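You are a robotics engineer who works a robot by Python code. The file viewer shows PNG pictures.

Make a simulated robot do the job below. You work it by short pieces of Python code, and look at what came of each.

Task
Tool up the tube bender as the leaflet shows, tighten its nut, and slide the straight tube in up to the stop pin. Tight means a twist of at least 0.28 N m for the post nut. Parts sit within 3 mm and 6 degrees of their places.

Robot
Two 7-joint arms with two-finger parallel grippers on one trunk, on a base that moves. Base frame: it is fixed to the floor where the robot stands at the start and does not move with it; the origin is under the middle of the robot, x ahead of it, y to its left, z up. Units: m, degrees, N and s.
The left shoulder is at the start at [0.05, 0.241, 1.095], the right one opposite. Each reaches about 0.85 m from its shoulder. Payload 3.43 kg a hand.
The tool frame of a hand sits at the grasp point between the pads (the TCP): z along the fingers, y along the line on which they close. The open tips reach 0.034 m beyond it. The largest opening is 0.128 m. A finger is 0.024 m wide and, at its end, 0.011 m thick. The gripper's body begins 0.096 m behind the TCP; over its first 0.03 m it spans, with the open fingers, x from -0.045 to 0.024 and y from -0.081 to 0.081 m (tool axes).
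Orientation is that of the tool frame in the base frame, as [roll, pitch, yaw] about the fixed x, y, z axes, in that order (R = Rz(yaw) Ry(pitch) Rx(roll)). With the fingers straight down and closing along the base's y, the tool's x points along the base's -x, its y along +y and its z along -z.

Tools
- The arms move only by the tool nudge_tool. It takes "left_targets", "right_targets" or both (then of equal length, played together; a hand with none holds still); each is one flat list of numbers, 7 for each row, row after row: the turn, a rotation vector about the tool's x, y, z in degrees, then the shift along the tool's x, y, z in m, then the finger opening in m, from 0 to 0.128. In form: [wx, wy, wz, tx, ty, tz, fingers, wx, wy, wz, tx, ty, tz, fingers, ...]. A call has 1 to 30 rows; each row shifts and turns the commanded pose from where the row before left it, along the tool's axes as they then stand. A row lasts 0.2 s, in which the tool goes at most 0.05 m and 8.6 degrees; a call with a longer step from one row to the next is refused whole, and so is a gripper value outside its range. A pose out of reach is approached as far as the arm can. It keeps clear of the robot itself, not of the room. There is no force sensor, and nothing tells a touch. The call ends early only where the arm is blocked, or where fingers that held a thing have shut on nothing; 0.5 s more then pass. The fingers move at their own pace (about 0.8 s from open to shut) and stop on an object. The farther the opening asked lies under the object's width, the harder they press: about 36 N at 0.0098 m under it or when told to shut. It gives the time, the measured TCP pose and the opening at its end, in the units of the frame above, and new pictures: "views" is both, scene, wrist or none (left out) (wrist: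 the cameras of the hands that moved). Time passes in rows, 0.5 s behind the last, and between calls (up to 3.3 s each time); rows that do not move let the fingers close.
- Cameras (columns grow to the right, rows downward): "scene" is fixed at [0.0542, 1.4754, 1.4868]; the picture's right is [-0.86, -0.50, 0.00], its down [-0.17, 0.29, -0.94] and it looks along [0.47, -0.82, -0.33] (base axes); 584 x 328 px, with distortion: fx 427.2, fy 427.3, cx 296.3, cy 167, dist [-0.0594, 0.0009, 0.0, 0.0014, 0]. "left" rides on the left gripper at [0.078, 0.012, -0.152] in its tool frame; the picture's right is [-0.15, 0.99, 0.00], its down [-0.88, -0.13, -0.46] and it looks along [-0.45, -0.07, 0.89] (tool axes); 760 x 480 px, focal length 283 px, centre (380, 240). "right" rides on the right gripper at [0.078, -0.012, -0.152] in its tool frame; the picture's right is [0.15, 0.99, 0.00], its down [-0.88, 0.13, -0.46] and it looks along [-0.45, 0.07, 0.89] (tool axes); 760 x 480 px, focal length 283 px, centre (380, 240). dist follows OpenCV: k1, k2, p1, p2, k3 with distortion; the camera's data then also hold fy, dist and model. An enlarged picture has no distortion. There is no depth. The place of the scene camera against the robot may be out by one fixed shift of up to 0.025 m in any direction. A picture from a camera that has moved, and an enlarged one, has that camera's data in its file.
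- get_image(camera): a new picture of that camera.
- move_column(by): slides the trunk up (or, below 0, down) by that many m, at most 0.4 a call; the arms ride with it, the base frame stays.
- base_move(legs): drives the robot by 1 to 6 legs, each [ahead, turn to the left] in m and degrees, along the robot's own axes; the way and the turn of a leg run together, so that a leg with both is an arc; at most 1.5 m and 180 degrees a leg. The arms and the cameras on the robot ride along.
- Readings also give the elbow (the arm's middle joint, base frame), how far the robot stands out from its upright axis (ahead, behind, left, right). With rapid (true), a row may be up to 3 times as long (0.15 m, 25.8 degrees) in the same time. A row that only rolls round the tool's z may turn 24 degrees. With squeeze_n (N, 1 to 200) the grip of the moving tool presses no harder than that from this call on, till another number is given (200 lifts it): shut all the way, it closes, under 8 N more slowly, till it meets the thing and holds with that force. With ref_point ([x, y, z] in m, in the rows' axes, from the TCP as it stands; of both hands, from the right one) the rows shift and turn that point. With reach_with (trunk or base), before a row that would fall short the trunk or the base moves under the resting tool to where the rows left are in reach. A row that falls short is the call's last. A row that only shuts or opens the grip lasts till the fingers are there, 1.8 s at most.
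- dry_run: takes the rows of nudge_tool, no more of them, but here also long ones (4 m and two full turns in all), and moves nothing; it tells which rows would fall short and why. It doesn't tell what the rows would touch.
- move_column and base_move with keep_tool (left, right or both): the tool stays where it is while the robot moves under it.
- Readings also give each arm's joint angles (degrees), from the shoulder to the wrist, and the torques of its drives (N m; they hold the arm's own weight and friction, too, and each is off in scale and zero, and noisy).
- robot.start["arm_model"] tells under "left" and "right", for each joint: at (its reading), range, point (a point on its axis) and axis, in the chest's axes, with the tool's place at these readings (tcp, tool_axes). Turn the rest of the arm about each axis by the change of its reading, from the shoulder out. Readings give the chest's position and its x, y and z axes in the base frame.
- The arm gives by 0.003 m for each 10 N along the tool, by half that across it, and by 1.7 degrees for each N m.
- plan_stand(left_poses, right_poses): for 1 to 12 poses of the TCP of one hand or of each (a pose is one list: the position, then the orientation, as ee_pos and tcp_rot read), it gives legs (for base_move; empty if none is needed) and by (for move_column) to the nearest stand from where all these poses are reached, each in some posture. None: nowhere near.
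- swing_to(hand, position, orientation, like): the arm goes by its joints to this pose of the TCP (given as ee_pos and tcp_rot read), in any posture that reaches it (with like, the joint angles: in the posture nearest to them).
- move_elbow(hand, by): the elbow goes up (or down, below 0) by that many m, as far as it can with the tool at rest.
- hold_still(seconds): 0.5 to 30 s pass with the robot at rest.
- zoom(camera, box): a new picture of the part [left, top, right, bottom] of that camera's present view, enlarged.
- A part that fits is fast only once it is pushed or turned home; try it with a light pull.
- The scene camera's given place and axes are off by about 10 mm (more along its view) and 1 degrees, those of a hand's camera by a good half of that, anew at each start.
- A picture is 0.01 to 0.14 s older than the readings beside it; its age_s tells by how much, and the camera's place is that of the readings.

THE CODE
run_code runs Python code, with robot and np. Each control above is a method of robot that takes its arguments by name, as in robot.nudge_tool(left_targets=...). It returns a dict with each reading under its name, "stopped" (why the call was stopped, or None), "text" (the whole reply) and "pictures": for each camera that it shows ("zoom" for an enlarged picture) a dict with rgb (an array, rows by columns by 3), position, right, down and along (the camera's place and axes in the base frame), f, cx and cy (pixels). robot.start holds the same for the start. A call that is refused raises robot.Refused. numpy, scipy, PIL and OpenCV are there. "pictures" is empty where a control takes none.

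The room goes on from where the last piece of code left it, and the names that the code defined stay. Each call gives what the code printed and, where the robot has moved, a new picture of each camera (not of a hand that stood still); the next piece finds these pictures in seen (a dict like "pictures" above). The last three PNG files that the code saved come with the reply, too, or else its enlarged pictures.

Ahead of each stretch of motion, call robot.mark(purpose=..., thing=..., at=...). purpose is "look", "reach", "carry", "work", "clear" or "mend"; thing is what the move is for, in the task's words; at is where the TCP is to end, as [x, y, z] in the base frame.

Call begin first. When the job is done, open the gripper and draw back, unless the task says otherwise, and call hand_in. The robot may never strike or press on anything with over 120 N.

Request:
begin()

```text
The code runs in /workdir/runs/start0.
time_s: 0.0
left_ee_pos: [0.2527, 0.5644, 1.1648]
left_tcp_rot: [-180.0, 0.0, 179.9]
left_finger_gap: 0.1283
left_joint angles: [24.0, 129.7, -10.0, 81.4, 125.0, -111.2, -14.0]
left_joint torques: [2.92, 10.47, 4.64, -2.99, -0.08, 0.06, 0.09]
left_elbow: [-0.0106, 0.4805, 1.2817]
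right_ee_pos: [0.371, -0.0329, 1.1354]
right_tcp_rot: [179.9, -0.1, 179.9]
right_finger_gap: 0.128
right_joint angles: [123.3, 15.5, -80.0, 86.3, 122.5, -108.8, 79.2]
right_joint torques: [10.12, 1.73, 4.99, -3.13, 0.03, 0.03, -0.06]
right_elbow: [0.3011, -0.3025, 1.2642]
trunk travel left (down, up): [-0.266, 0.135]
robot x, y, heading: [0.0001, 0.0005, -0.1]
stands out: [0.416, 0.28, 0.645, 0.367]
chest position: [-0.0001, 0.0007, 1.0953]
chest axes: [[1.0, 0.0, 0.0], [0.0, 1.0, 0.0], [0.0, 0.0, 1.0]]
at 0 s; pictures: scene, right, left
```

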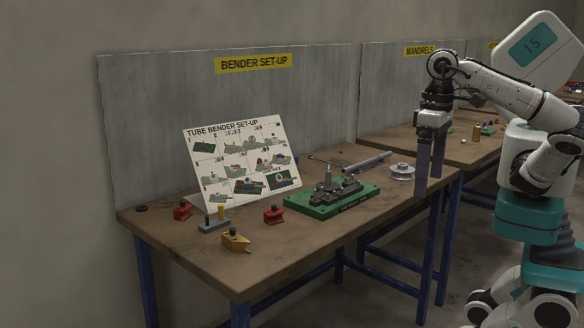

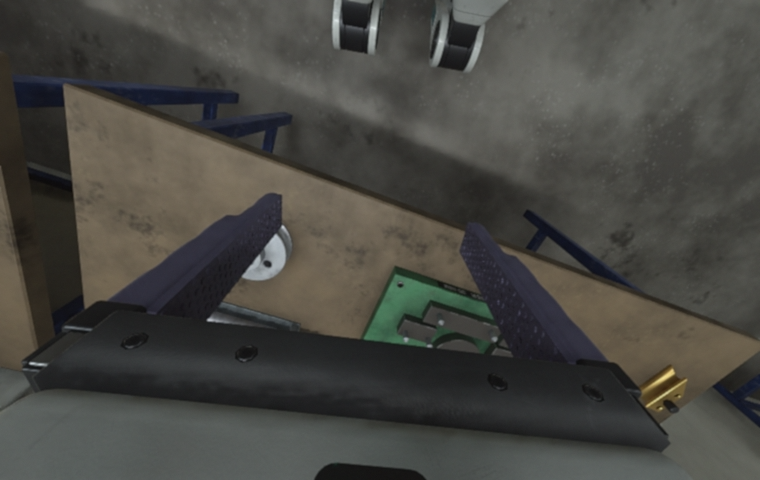

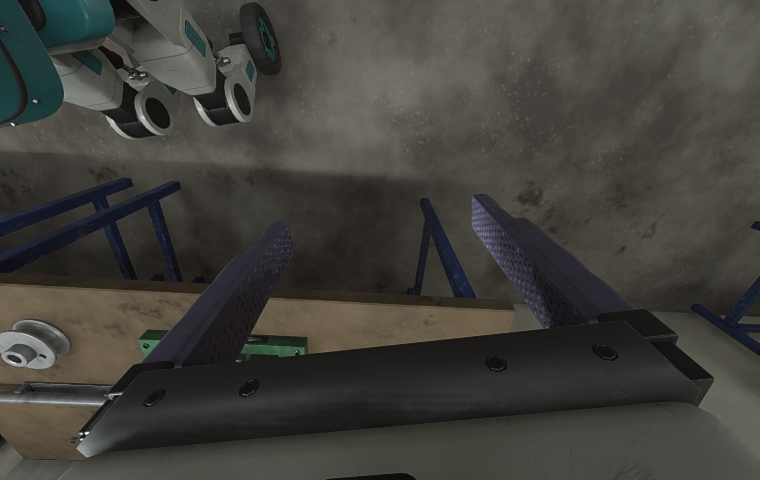

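```python
from PIL import Image
def sv(p,name,s=1):
    im=Image.fromarray(p['rgb'])
    if s!=1: im=im.resize((int(im.width*s),int(im.height*s)),Image.LANCZOS)
    im.save(name)
r=robot.zoom(camera='scene',box=[178,108,308,218]); z=r['pictures']['zoom']; print(z['rgb'].shape,{k:v for k,v in z.items() if k!='rgb'}); sv(z,'leaf.png')
print(r['text'])
print(robot.start.keys()); print(robot.start['arm_model'])
for k,p in robot.start['pictures'].items(): print(k,{a:b for a,b in p.items() if a!='rgb'})
```

```text
(327, 584, 3) {'position': array([0.0542, 1.4754, 1.4868]), 'right': array([-0.8648, -0.5022,  0.    ]), 'down': array([-0.1659,  0.2857, -0.9438]), 'along': array([ 0.474 , -0.8162, -0.3304]), 'f': 1263.4, 'cx': 450.7, 'cy': 175.4, 'age_s': 0.111}
2.96 times; it has an f, cx and cy of its own
dict_keys(['stopped', 'text', 'time_s', 'left_ee_pos', 'left_tcp_rot', 'left_finger_gap', 'left_joint angles', 'left_joint torques', 'left_elbow', 'right_ee_pos', 'right_tcp_rot', 'right_finger_gap', 'right_joint angles', 'right_joint torques', 'right_elbow', 'trunk travel left (down, up)', 'robot x, y, heading', 'stands out', 'chest position', 'chest axes', 'pictures', 'arm_model'])
{'left': {'at': [24.03, 129.65, -10.04, 81.42, 125.01, -111.23, -13.96], 'range': [[-66.0, 170.0], [-23.0, 147.0], [-147.0, 147.0], [2.0, 144.0], [-164.0, 164.0], [-115.0, 115.0], [-172.0, 172.0]], 'point': [[0.05, 0.1767, 0.0], [0.05, 0.2411, 0.0], [0.0258, 0.3128, 0.0542], [-0.0115, 0.482, 0.1862], [0.0674, 0.5185, 0.2317], [0.2519, 0.5644, 0.3056], [0.2519, 0.5644, 0.2506]], 'axis': [[0.0, -1.0, 0.0], [0.9133, 0.0, 0.4072], [0.2599, -0.7699, -0.5828], [0.1494, 0.6284, -0.7634], [-0.9046, -0.2249, -0.3622], [0.2413, -0.9704, 0.0], [-0.0001, 0.0, 1.0]], 'slides': [False, False, False, False, False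, False, False], 'tcp': [0.2519, 0.5644, 0.0696], 'tool_axes': [[-1.0, -0.0001, -0.0001], [-0.0001, 1.0, 0.0], [0.0001, 0.0, -1.0]]}, 'right': {'at': [123.26, 15.47, -80.05, 86.3, 122.51, -108.79, 79.25], 'range': [[-66.0, 170.0], [-23.0, 147.0], [-147.0, 147.0], [2.0, 144.0], [-164.0, 164.0], [-115.0, 115.0], [-172.0, 172.0]], 'point': [[0.05, -0.1768, 0.0], [0.05, -0.2412, 0.0], [0.1249, -0.266, 0.0492], [0.3023, -0.3049, 0.1696], [0.3352, -0.2221, 0.2107], [0.3713, -0.0324, 0.2764], [0.3713, -0.0324, 0.2214]], 'axis': [[0.0, -1.0, 0.0], [0.5484, 0.0, -0.8362], [0.8059, -0.2668, 0.5285], [-0.5787, -0.1666, 0.7983], [0.1767, 0.93, 0.3222], [0.9824, -0.1867, 0.0], [0.0, 0.0001, -1.0]], 'slides': [False, False, False, False, False, False, False], 'tcp': [0.3713, -0.0324, 0.0404], 'tool_axes': [[-1.0, 0.0001, 0.0], [0.0001, 1.0, 0.0001], [0.0, 0.0001, -1.0]]}}
scene {'position': array([0.0542, 1.4754, 1.4868]), 'right': array([-0.8648, -0.5022,  0.    ]), 'down': array([-0.1659,  0.2857, -0.9438]), 'along': array([ 0.474 , -0.8162, -0.3304]), 'f': 427.2, 'cx': 296.3, 'cy': 167.0, 'fy': 427.3, 'dist': array([-0.0594,  0.0009,  0.    ,  0.0014,  0.    ]), 'model': 'radial', 'age_s': 0.111}
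right {'position': array([ 0.2931, -0.0442,  1.2885]), 'right': array([-1.466e-01,  9.892e-01,  4.000e-04]), 'down': array([0.8808, 0.1303, 0.4551]), 'along': array([ 0.4502,  0.0671, -0.8904]), 'f': 283.1, 'cx': 380.0, 'cy': 240.0, 'age_s': 0.048}
left {'position': array([0.1746, 0.5758, 1.3174]), 'right': array([1.460e-01, 9.892e-01, 6.000e-04]), 'down': array([ 0.8807, -0.1302,  0.4554]), 'along': array([ 0.4506, -0.0659, -0.8903]), 'f': 283.1, 'cx': 380.0, 'cy': 240.0, 'age_s': 0.039}
at 0 s; pictures: leaf.png
```

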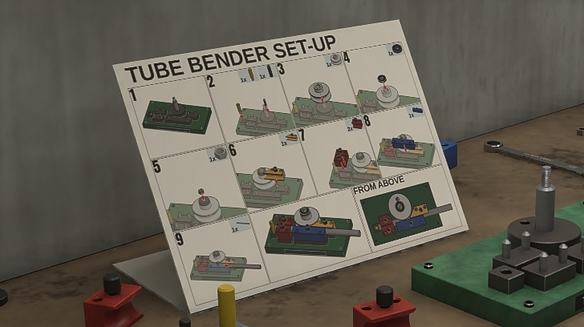

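```python
def zs(cx,cy,name,k=6,cam='scene',s=2):
    W,H=(584,328) if cam=='scene' else (760,480)
    w,h=W/k,H/k
    r=robot.zoom(camera=cam,box=[cx-w/2,cy-h/2,cx+w/2,cy+h/2]); z=r['pictures']['zoom']; sv(z,name,s); return z
a=zs(235,148,'l1.png',s=3);b=zs(245,172,'l2.png',s=3);c=zs(250,188,'l3.png',s=3)
```

```text
at 0 s; pictures: l1.png, l2.png, l3.png
```

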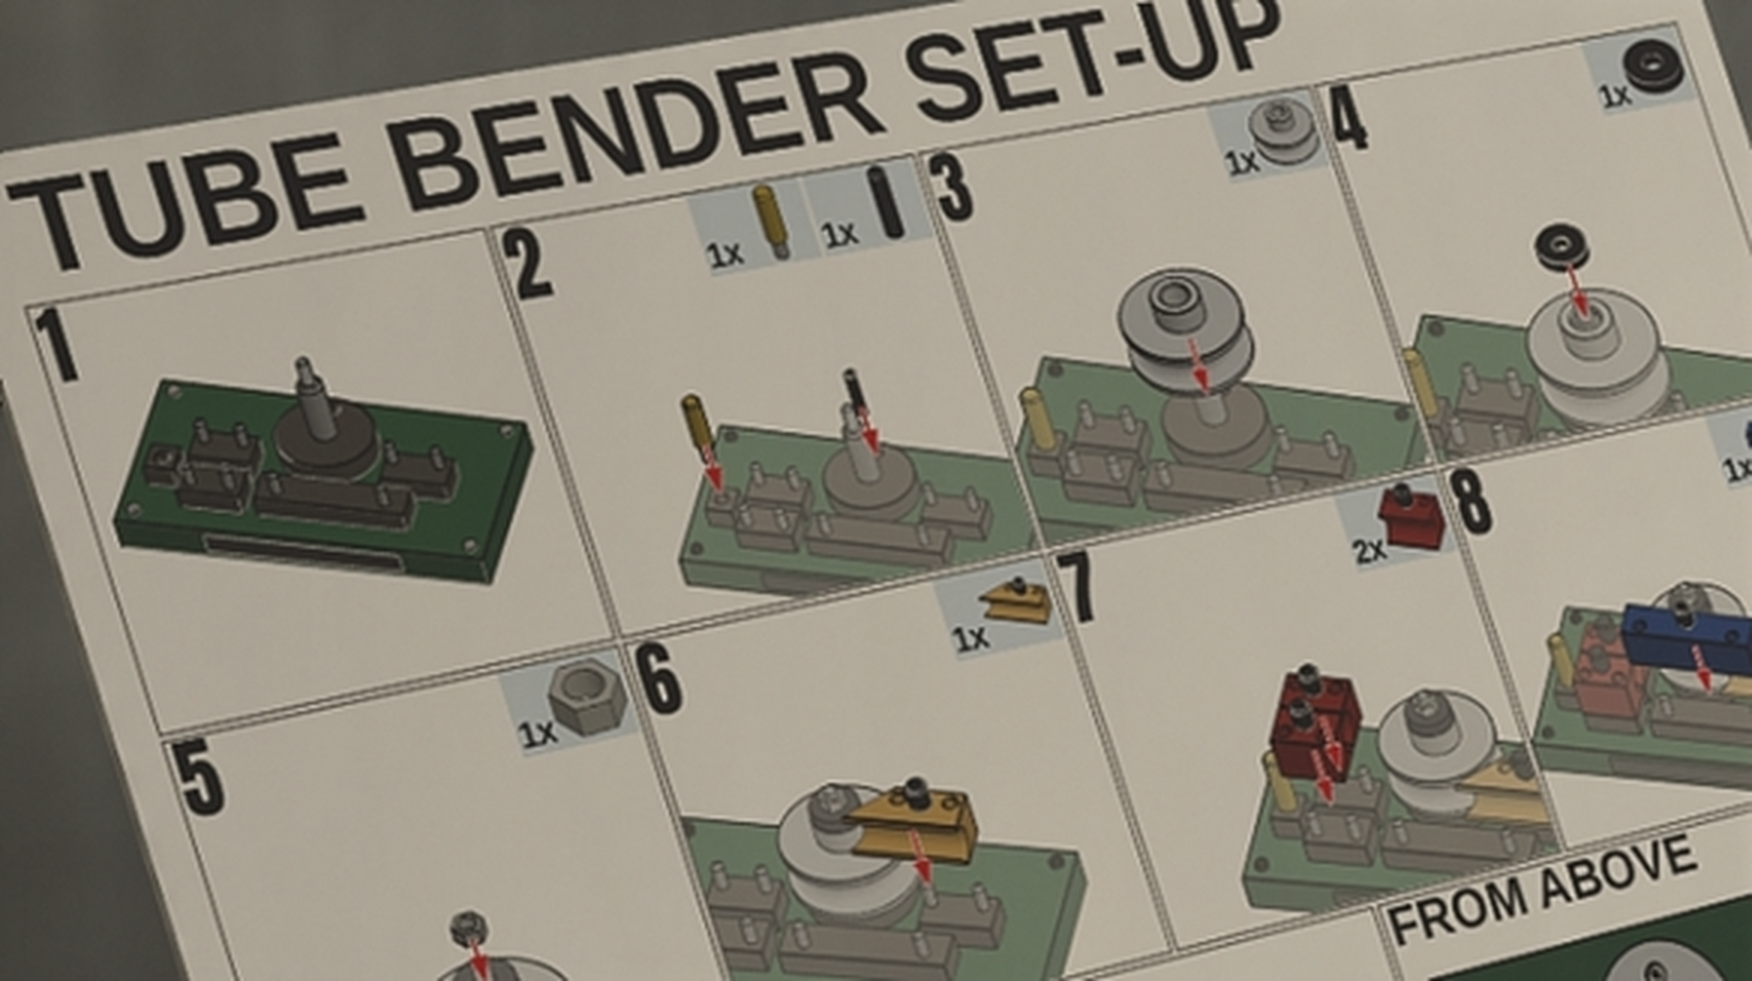

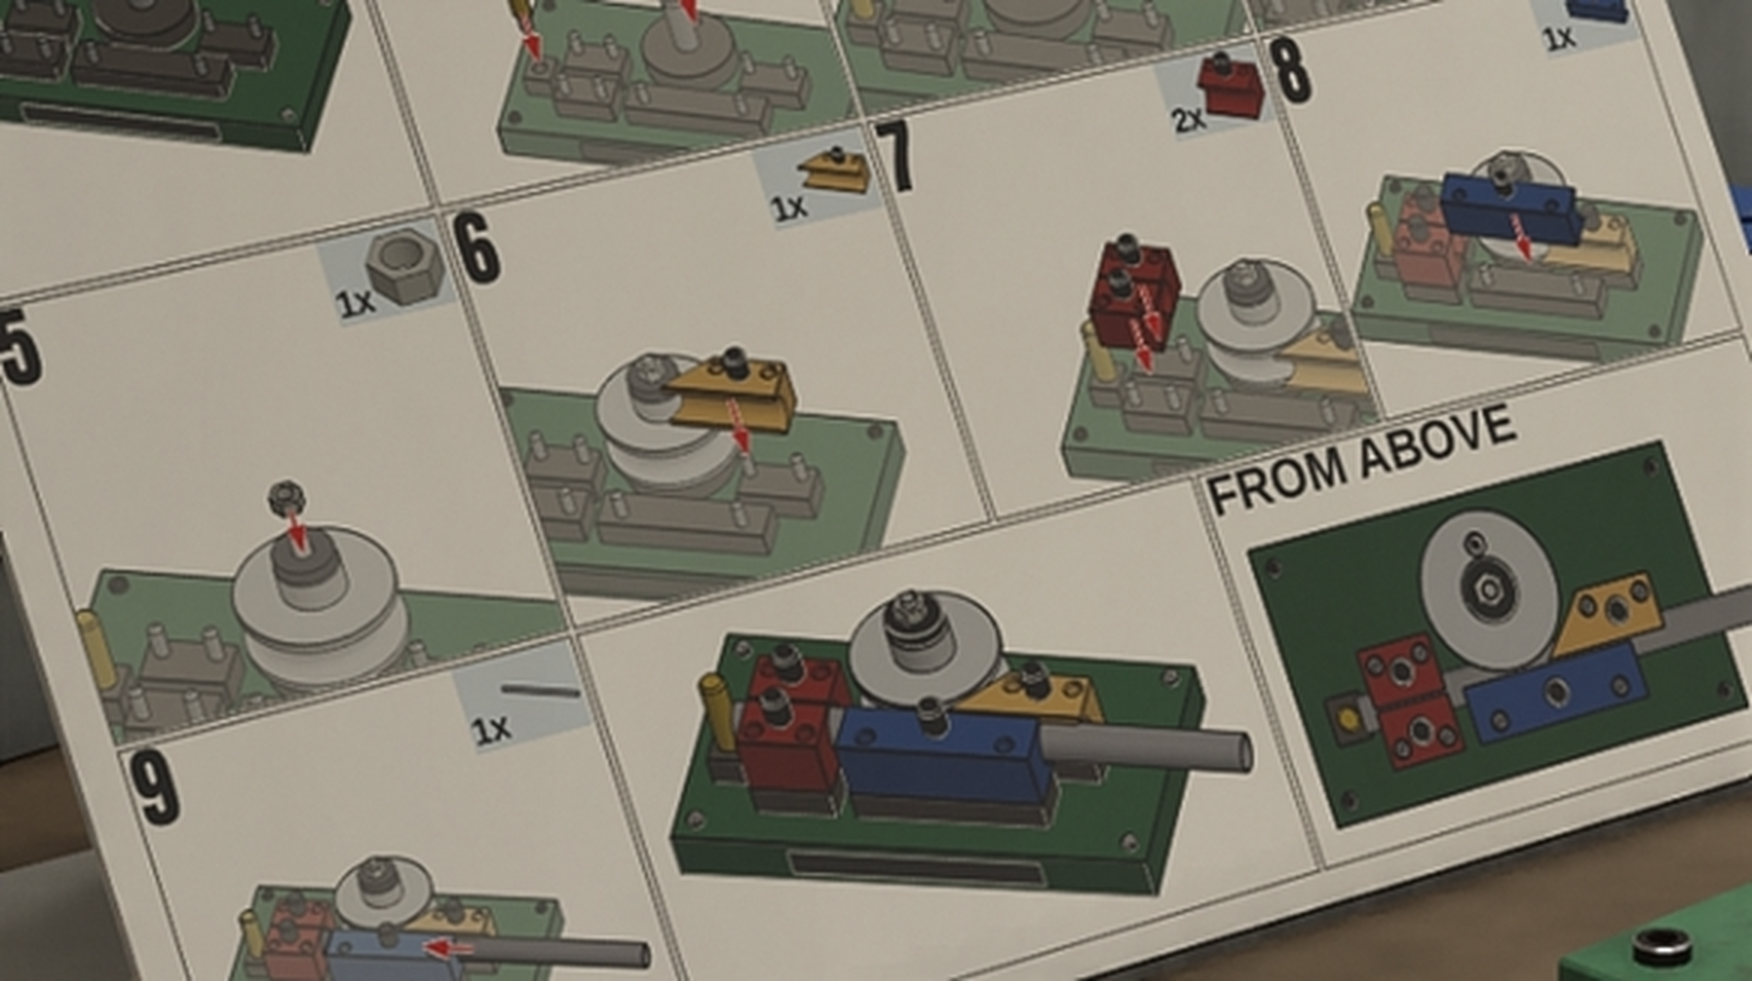

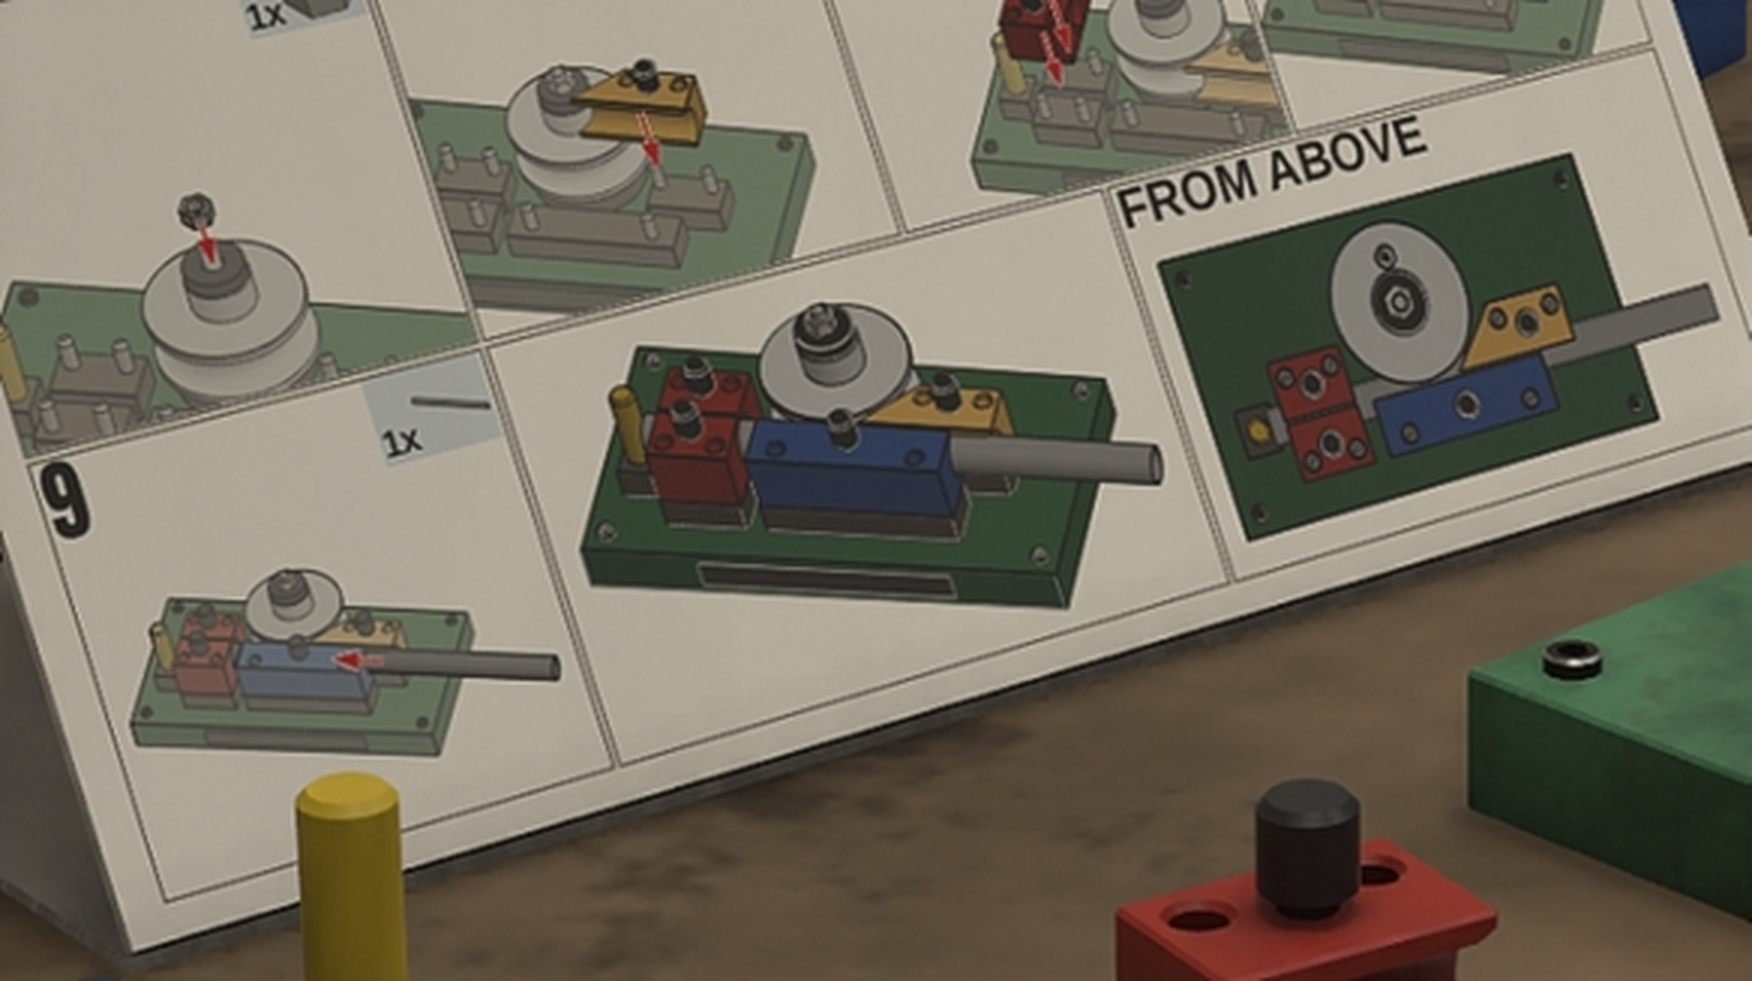

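```python
Z={}
Z['a']=zs(172,212,'l1.png',s=3);Z['b']=zs(245,228,'l2.png',s=3);Z['c']=zs(331,192,'l3.png',s=3)
```

```text
at 0 s; pictures: l1.png, l2.png, l3.png
```

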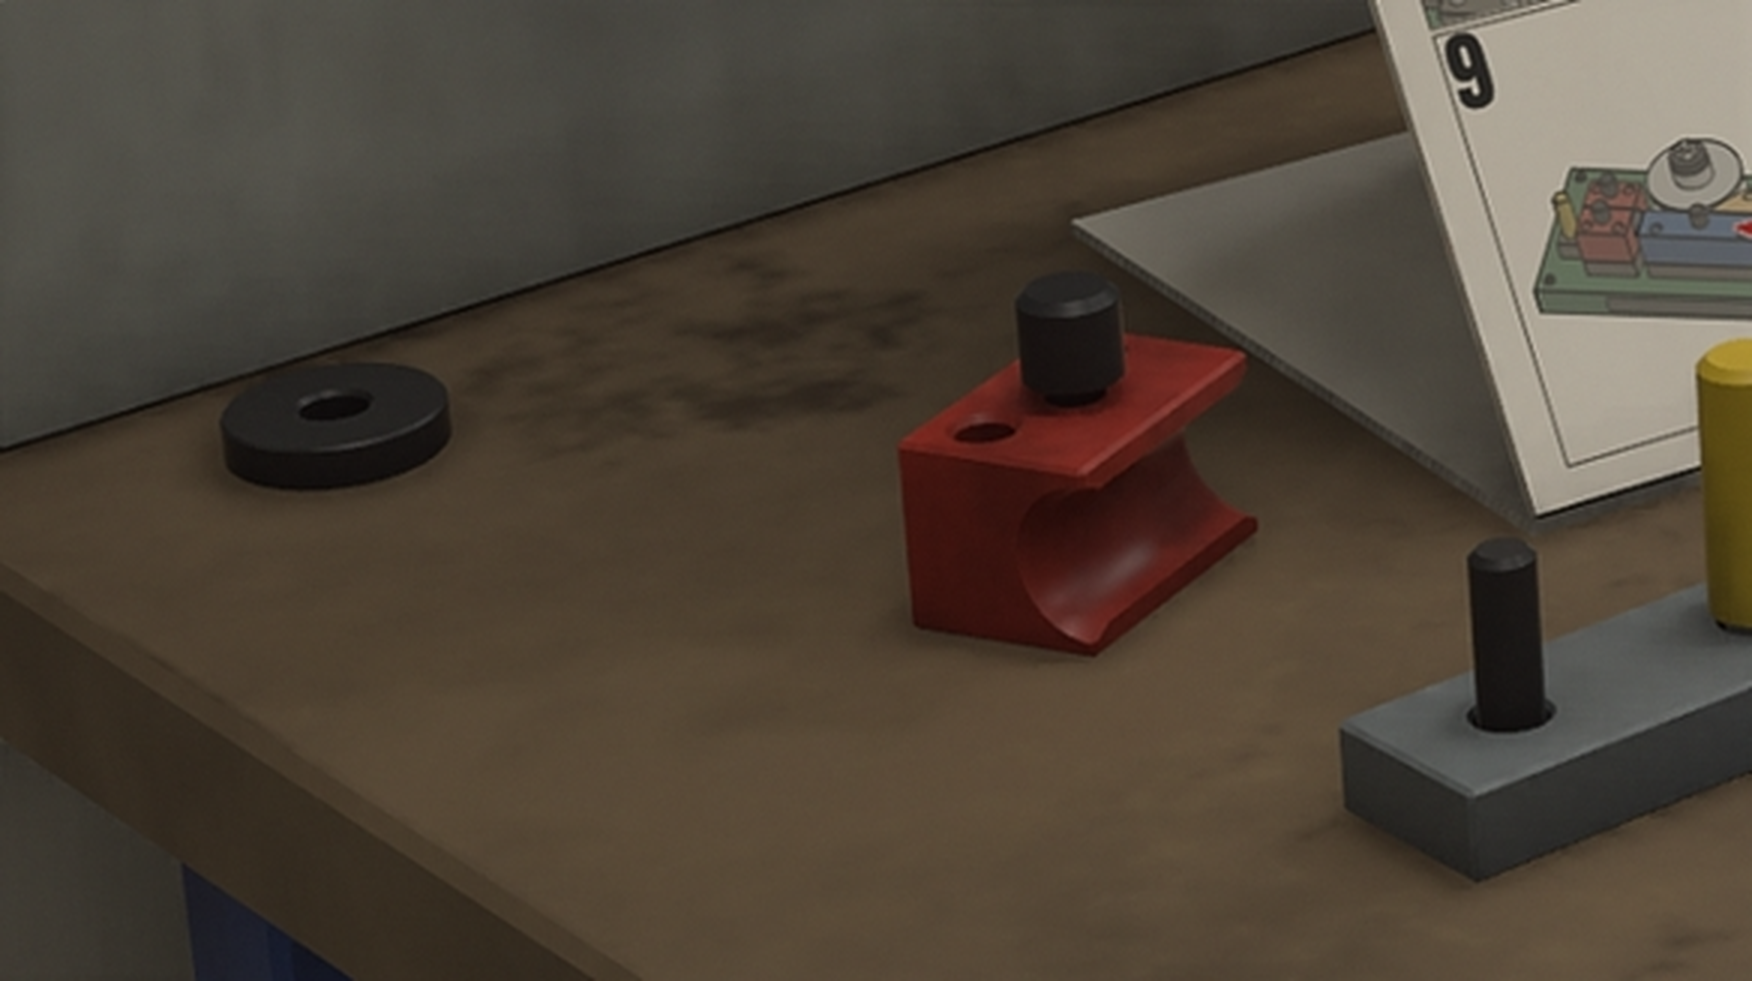

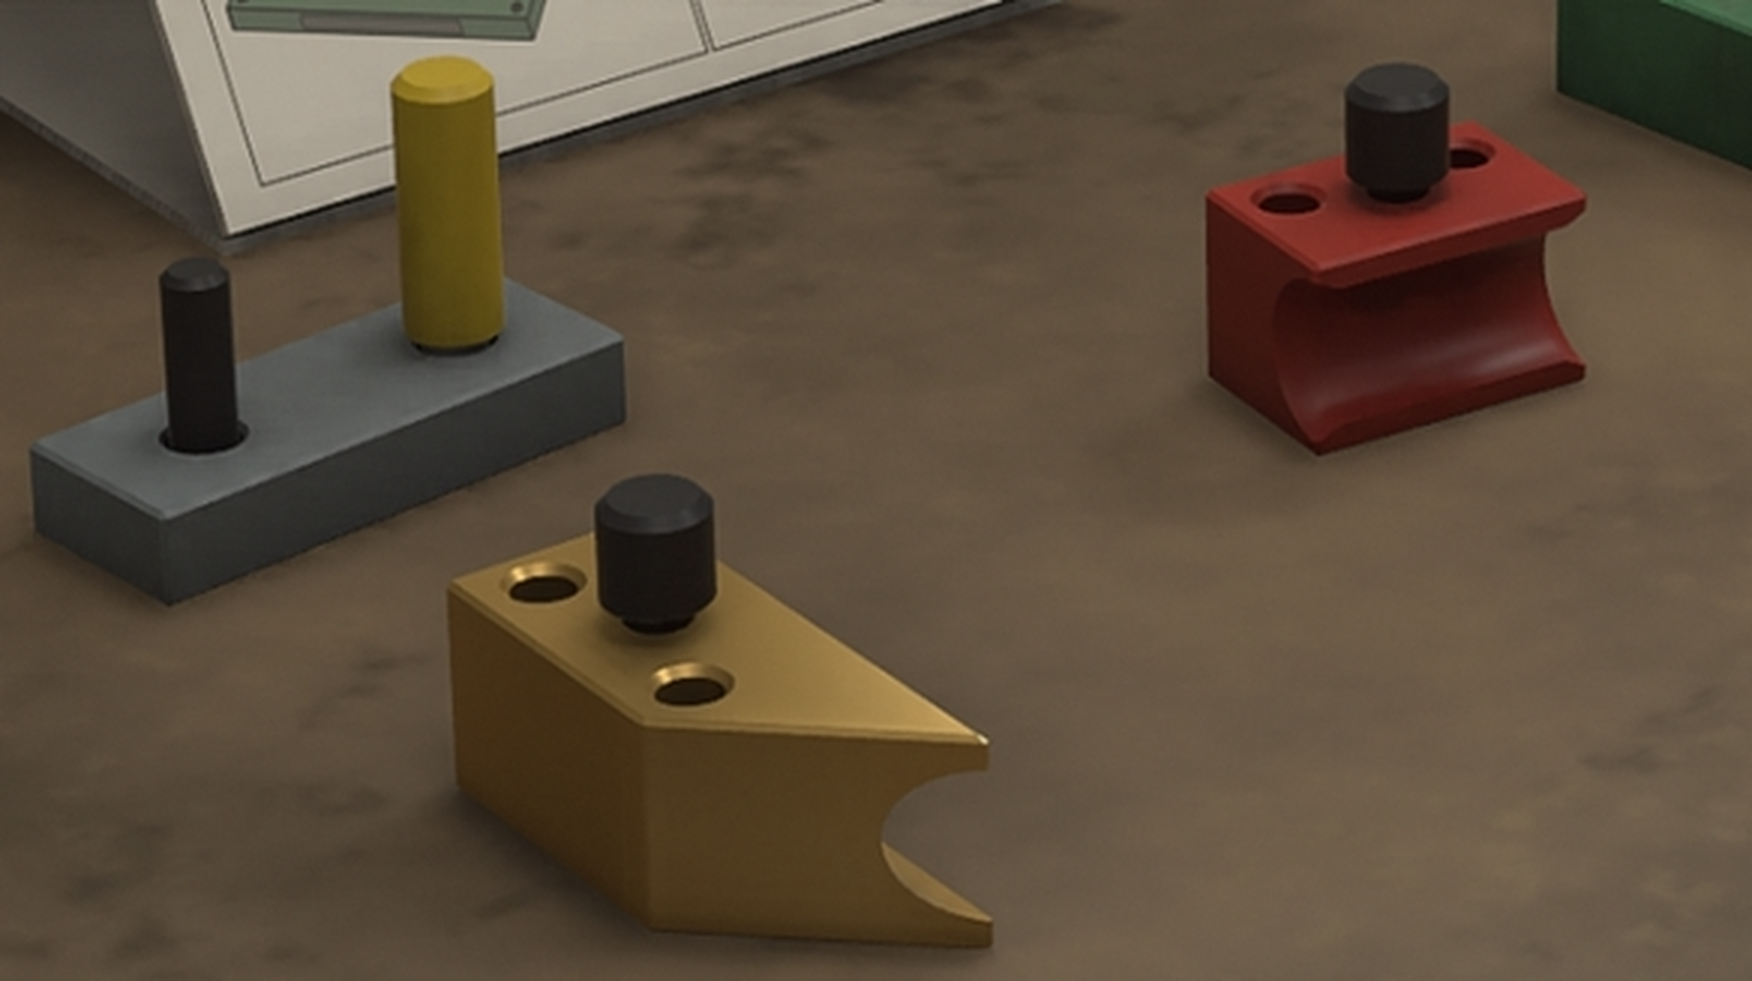

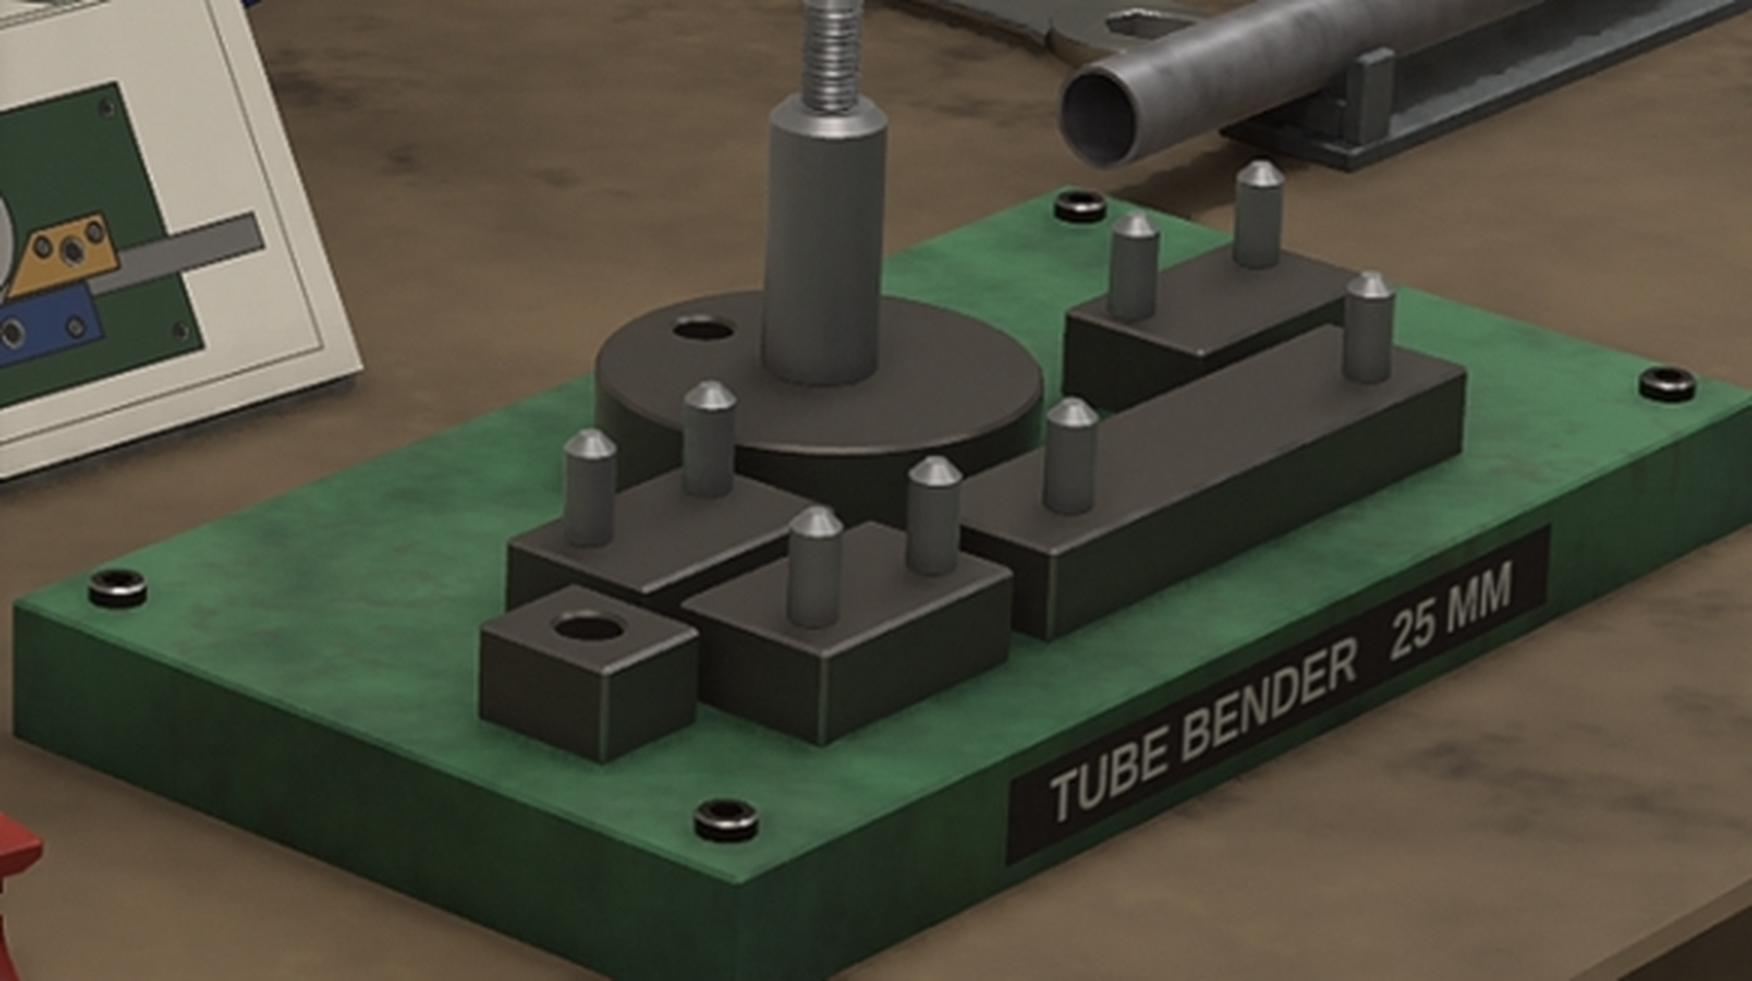

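```python
Z['d']=zs(335,162,'l1.png',s=3);Z['e']=zs(385,170,'l2.png',s=3);Z['f']=zs(285,205,'l3.png',k=1.6,s=3)
```

```text
at 0 s; pictures: l1.png, l2.png, l3.png
```

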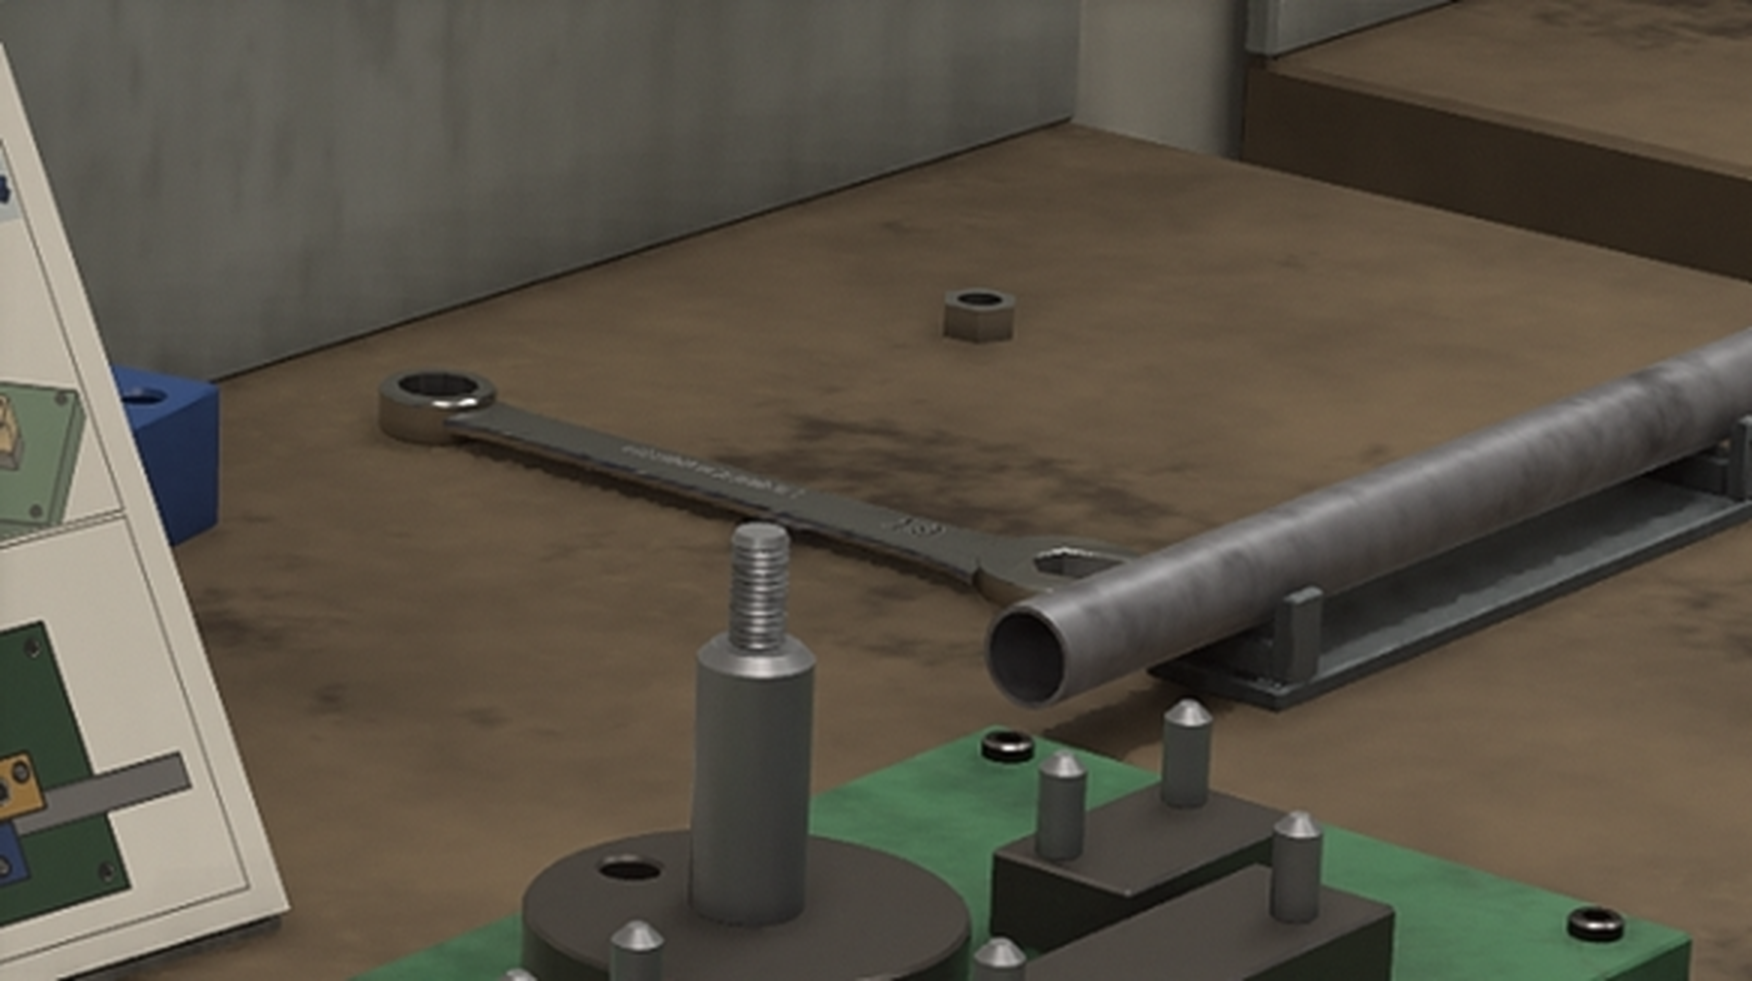

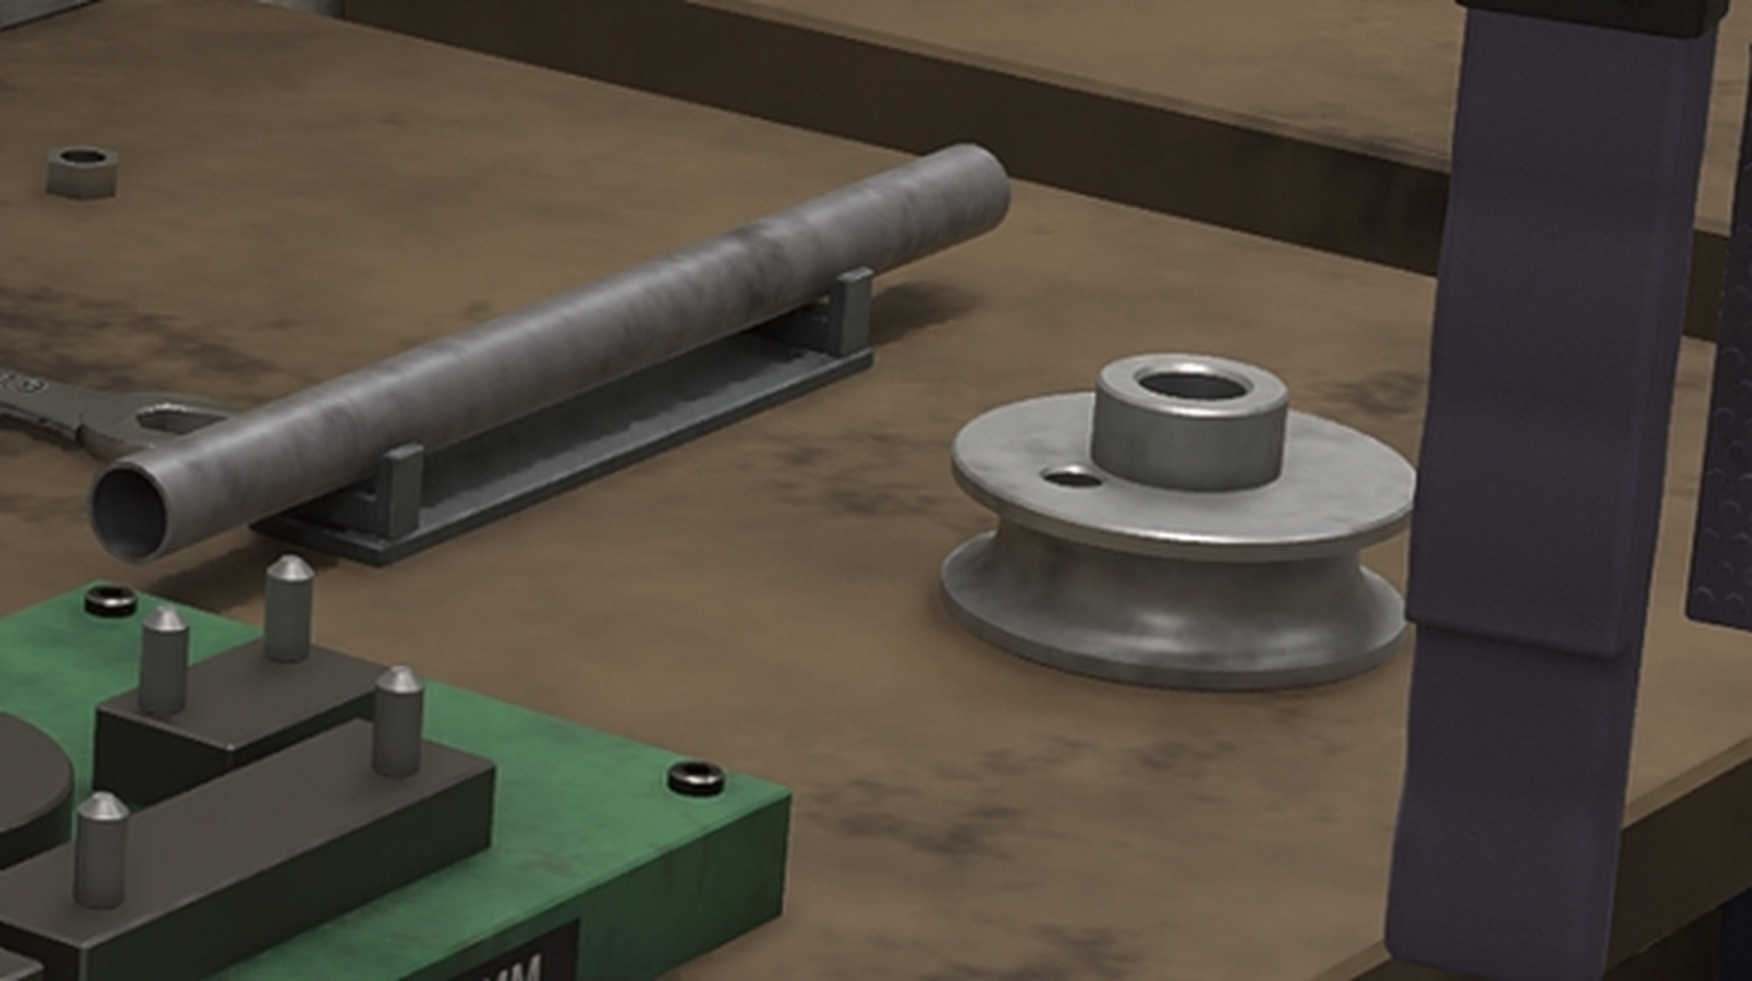

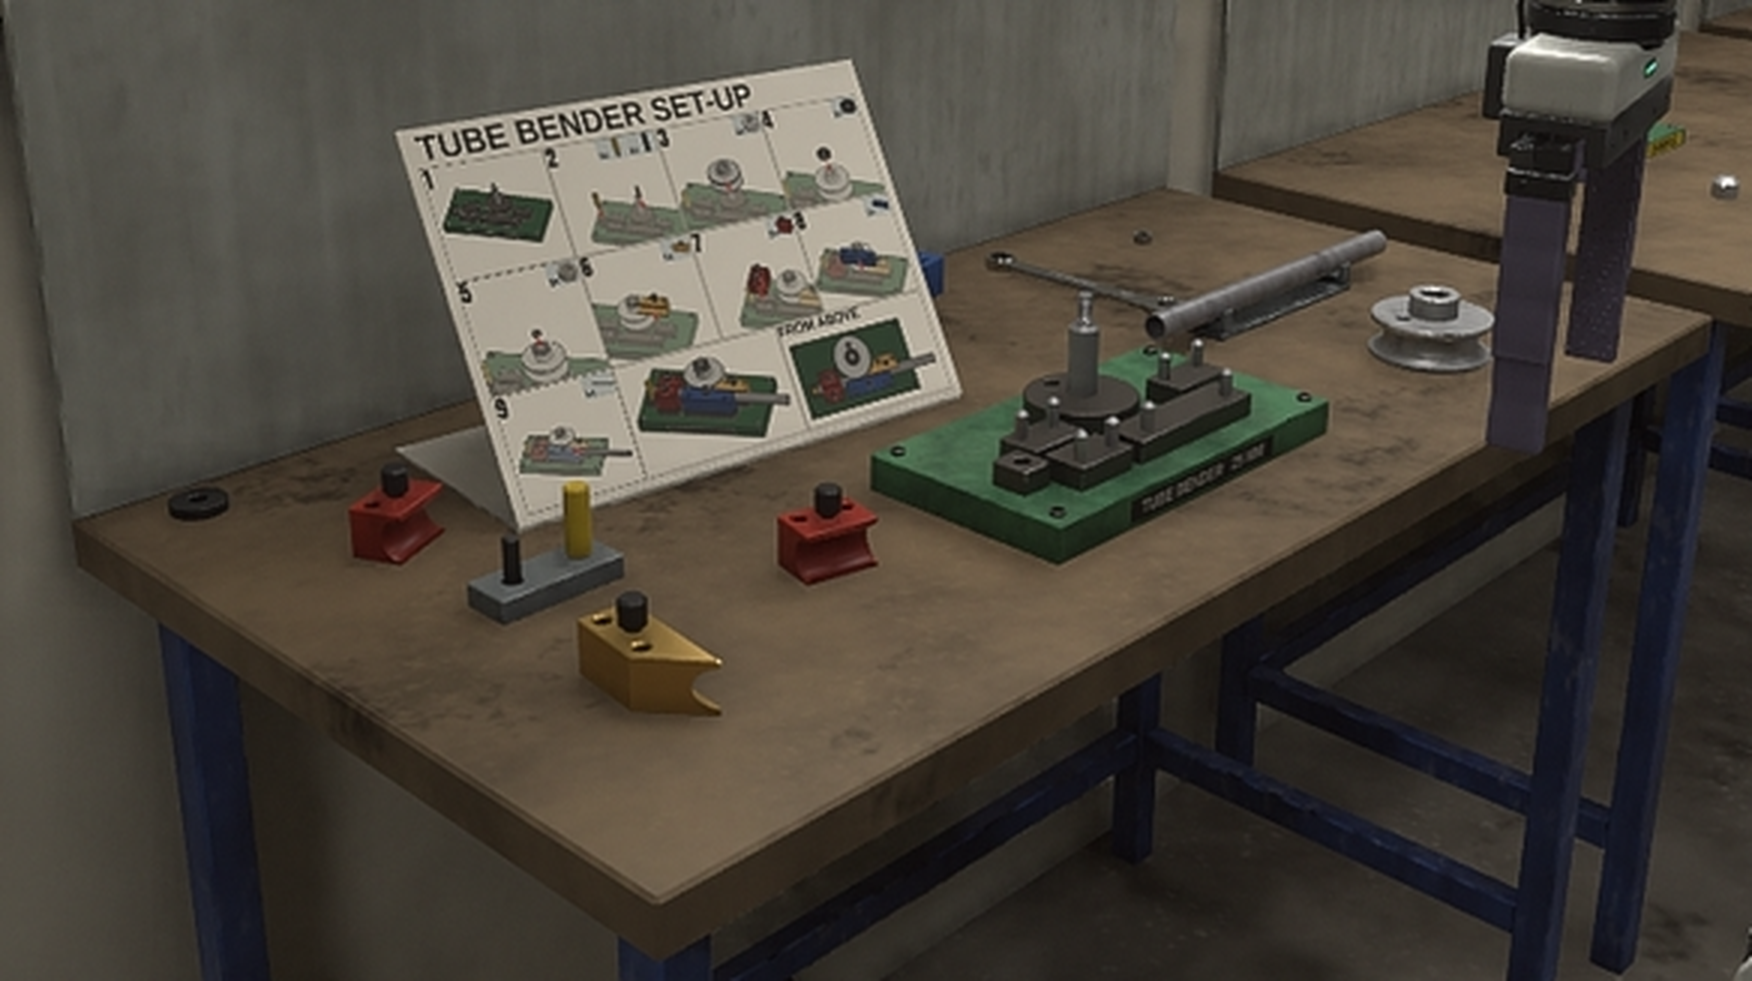

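```python
Z['r1']=zs(435,312,'l1.png',k=5,cam='right',s=2);Z['r2']=zs(270,280,'l2.png',k=4,cam='right',s=2);Z['r3']=zs(690,375,'l3.png',k=5.4,cam='right',s=2)
print({k:v for k,v in Z['r1'].items() if k!='rgb'},Z['r1']['rgb'].shape)
```

```text
Traceback (most recent call last):
  File "code5", line 2, in <module>
    Z['r1']=zs(435,312,'l1.png',k=5,cam='right',s=2);Z['r2']=zs(270,280,'l2.png',k=4,cam='right',s=2);Z['r3']=zs(690,375,'l3.png',k=5.4,cam='right',s=2)
                                                                                                              ~~^^^^^^^^^^^^^^^^^^^^^^^^^^^^^^^^^^^^^^^^
  File "code2", line 5, in zs
    r=robot.zoom(camera=cam,box=[cx-w/2,cy-h/2,cx+w/2,cy+h/2]); z=r['pictures']['zoom']; sv(z,name,s); return z
Refused: 760.3703703703703 is not a number from 0 to 760
at 0 s; pictures: l1.png, l2.png
```

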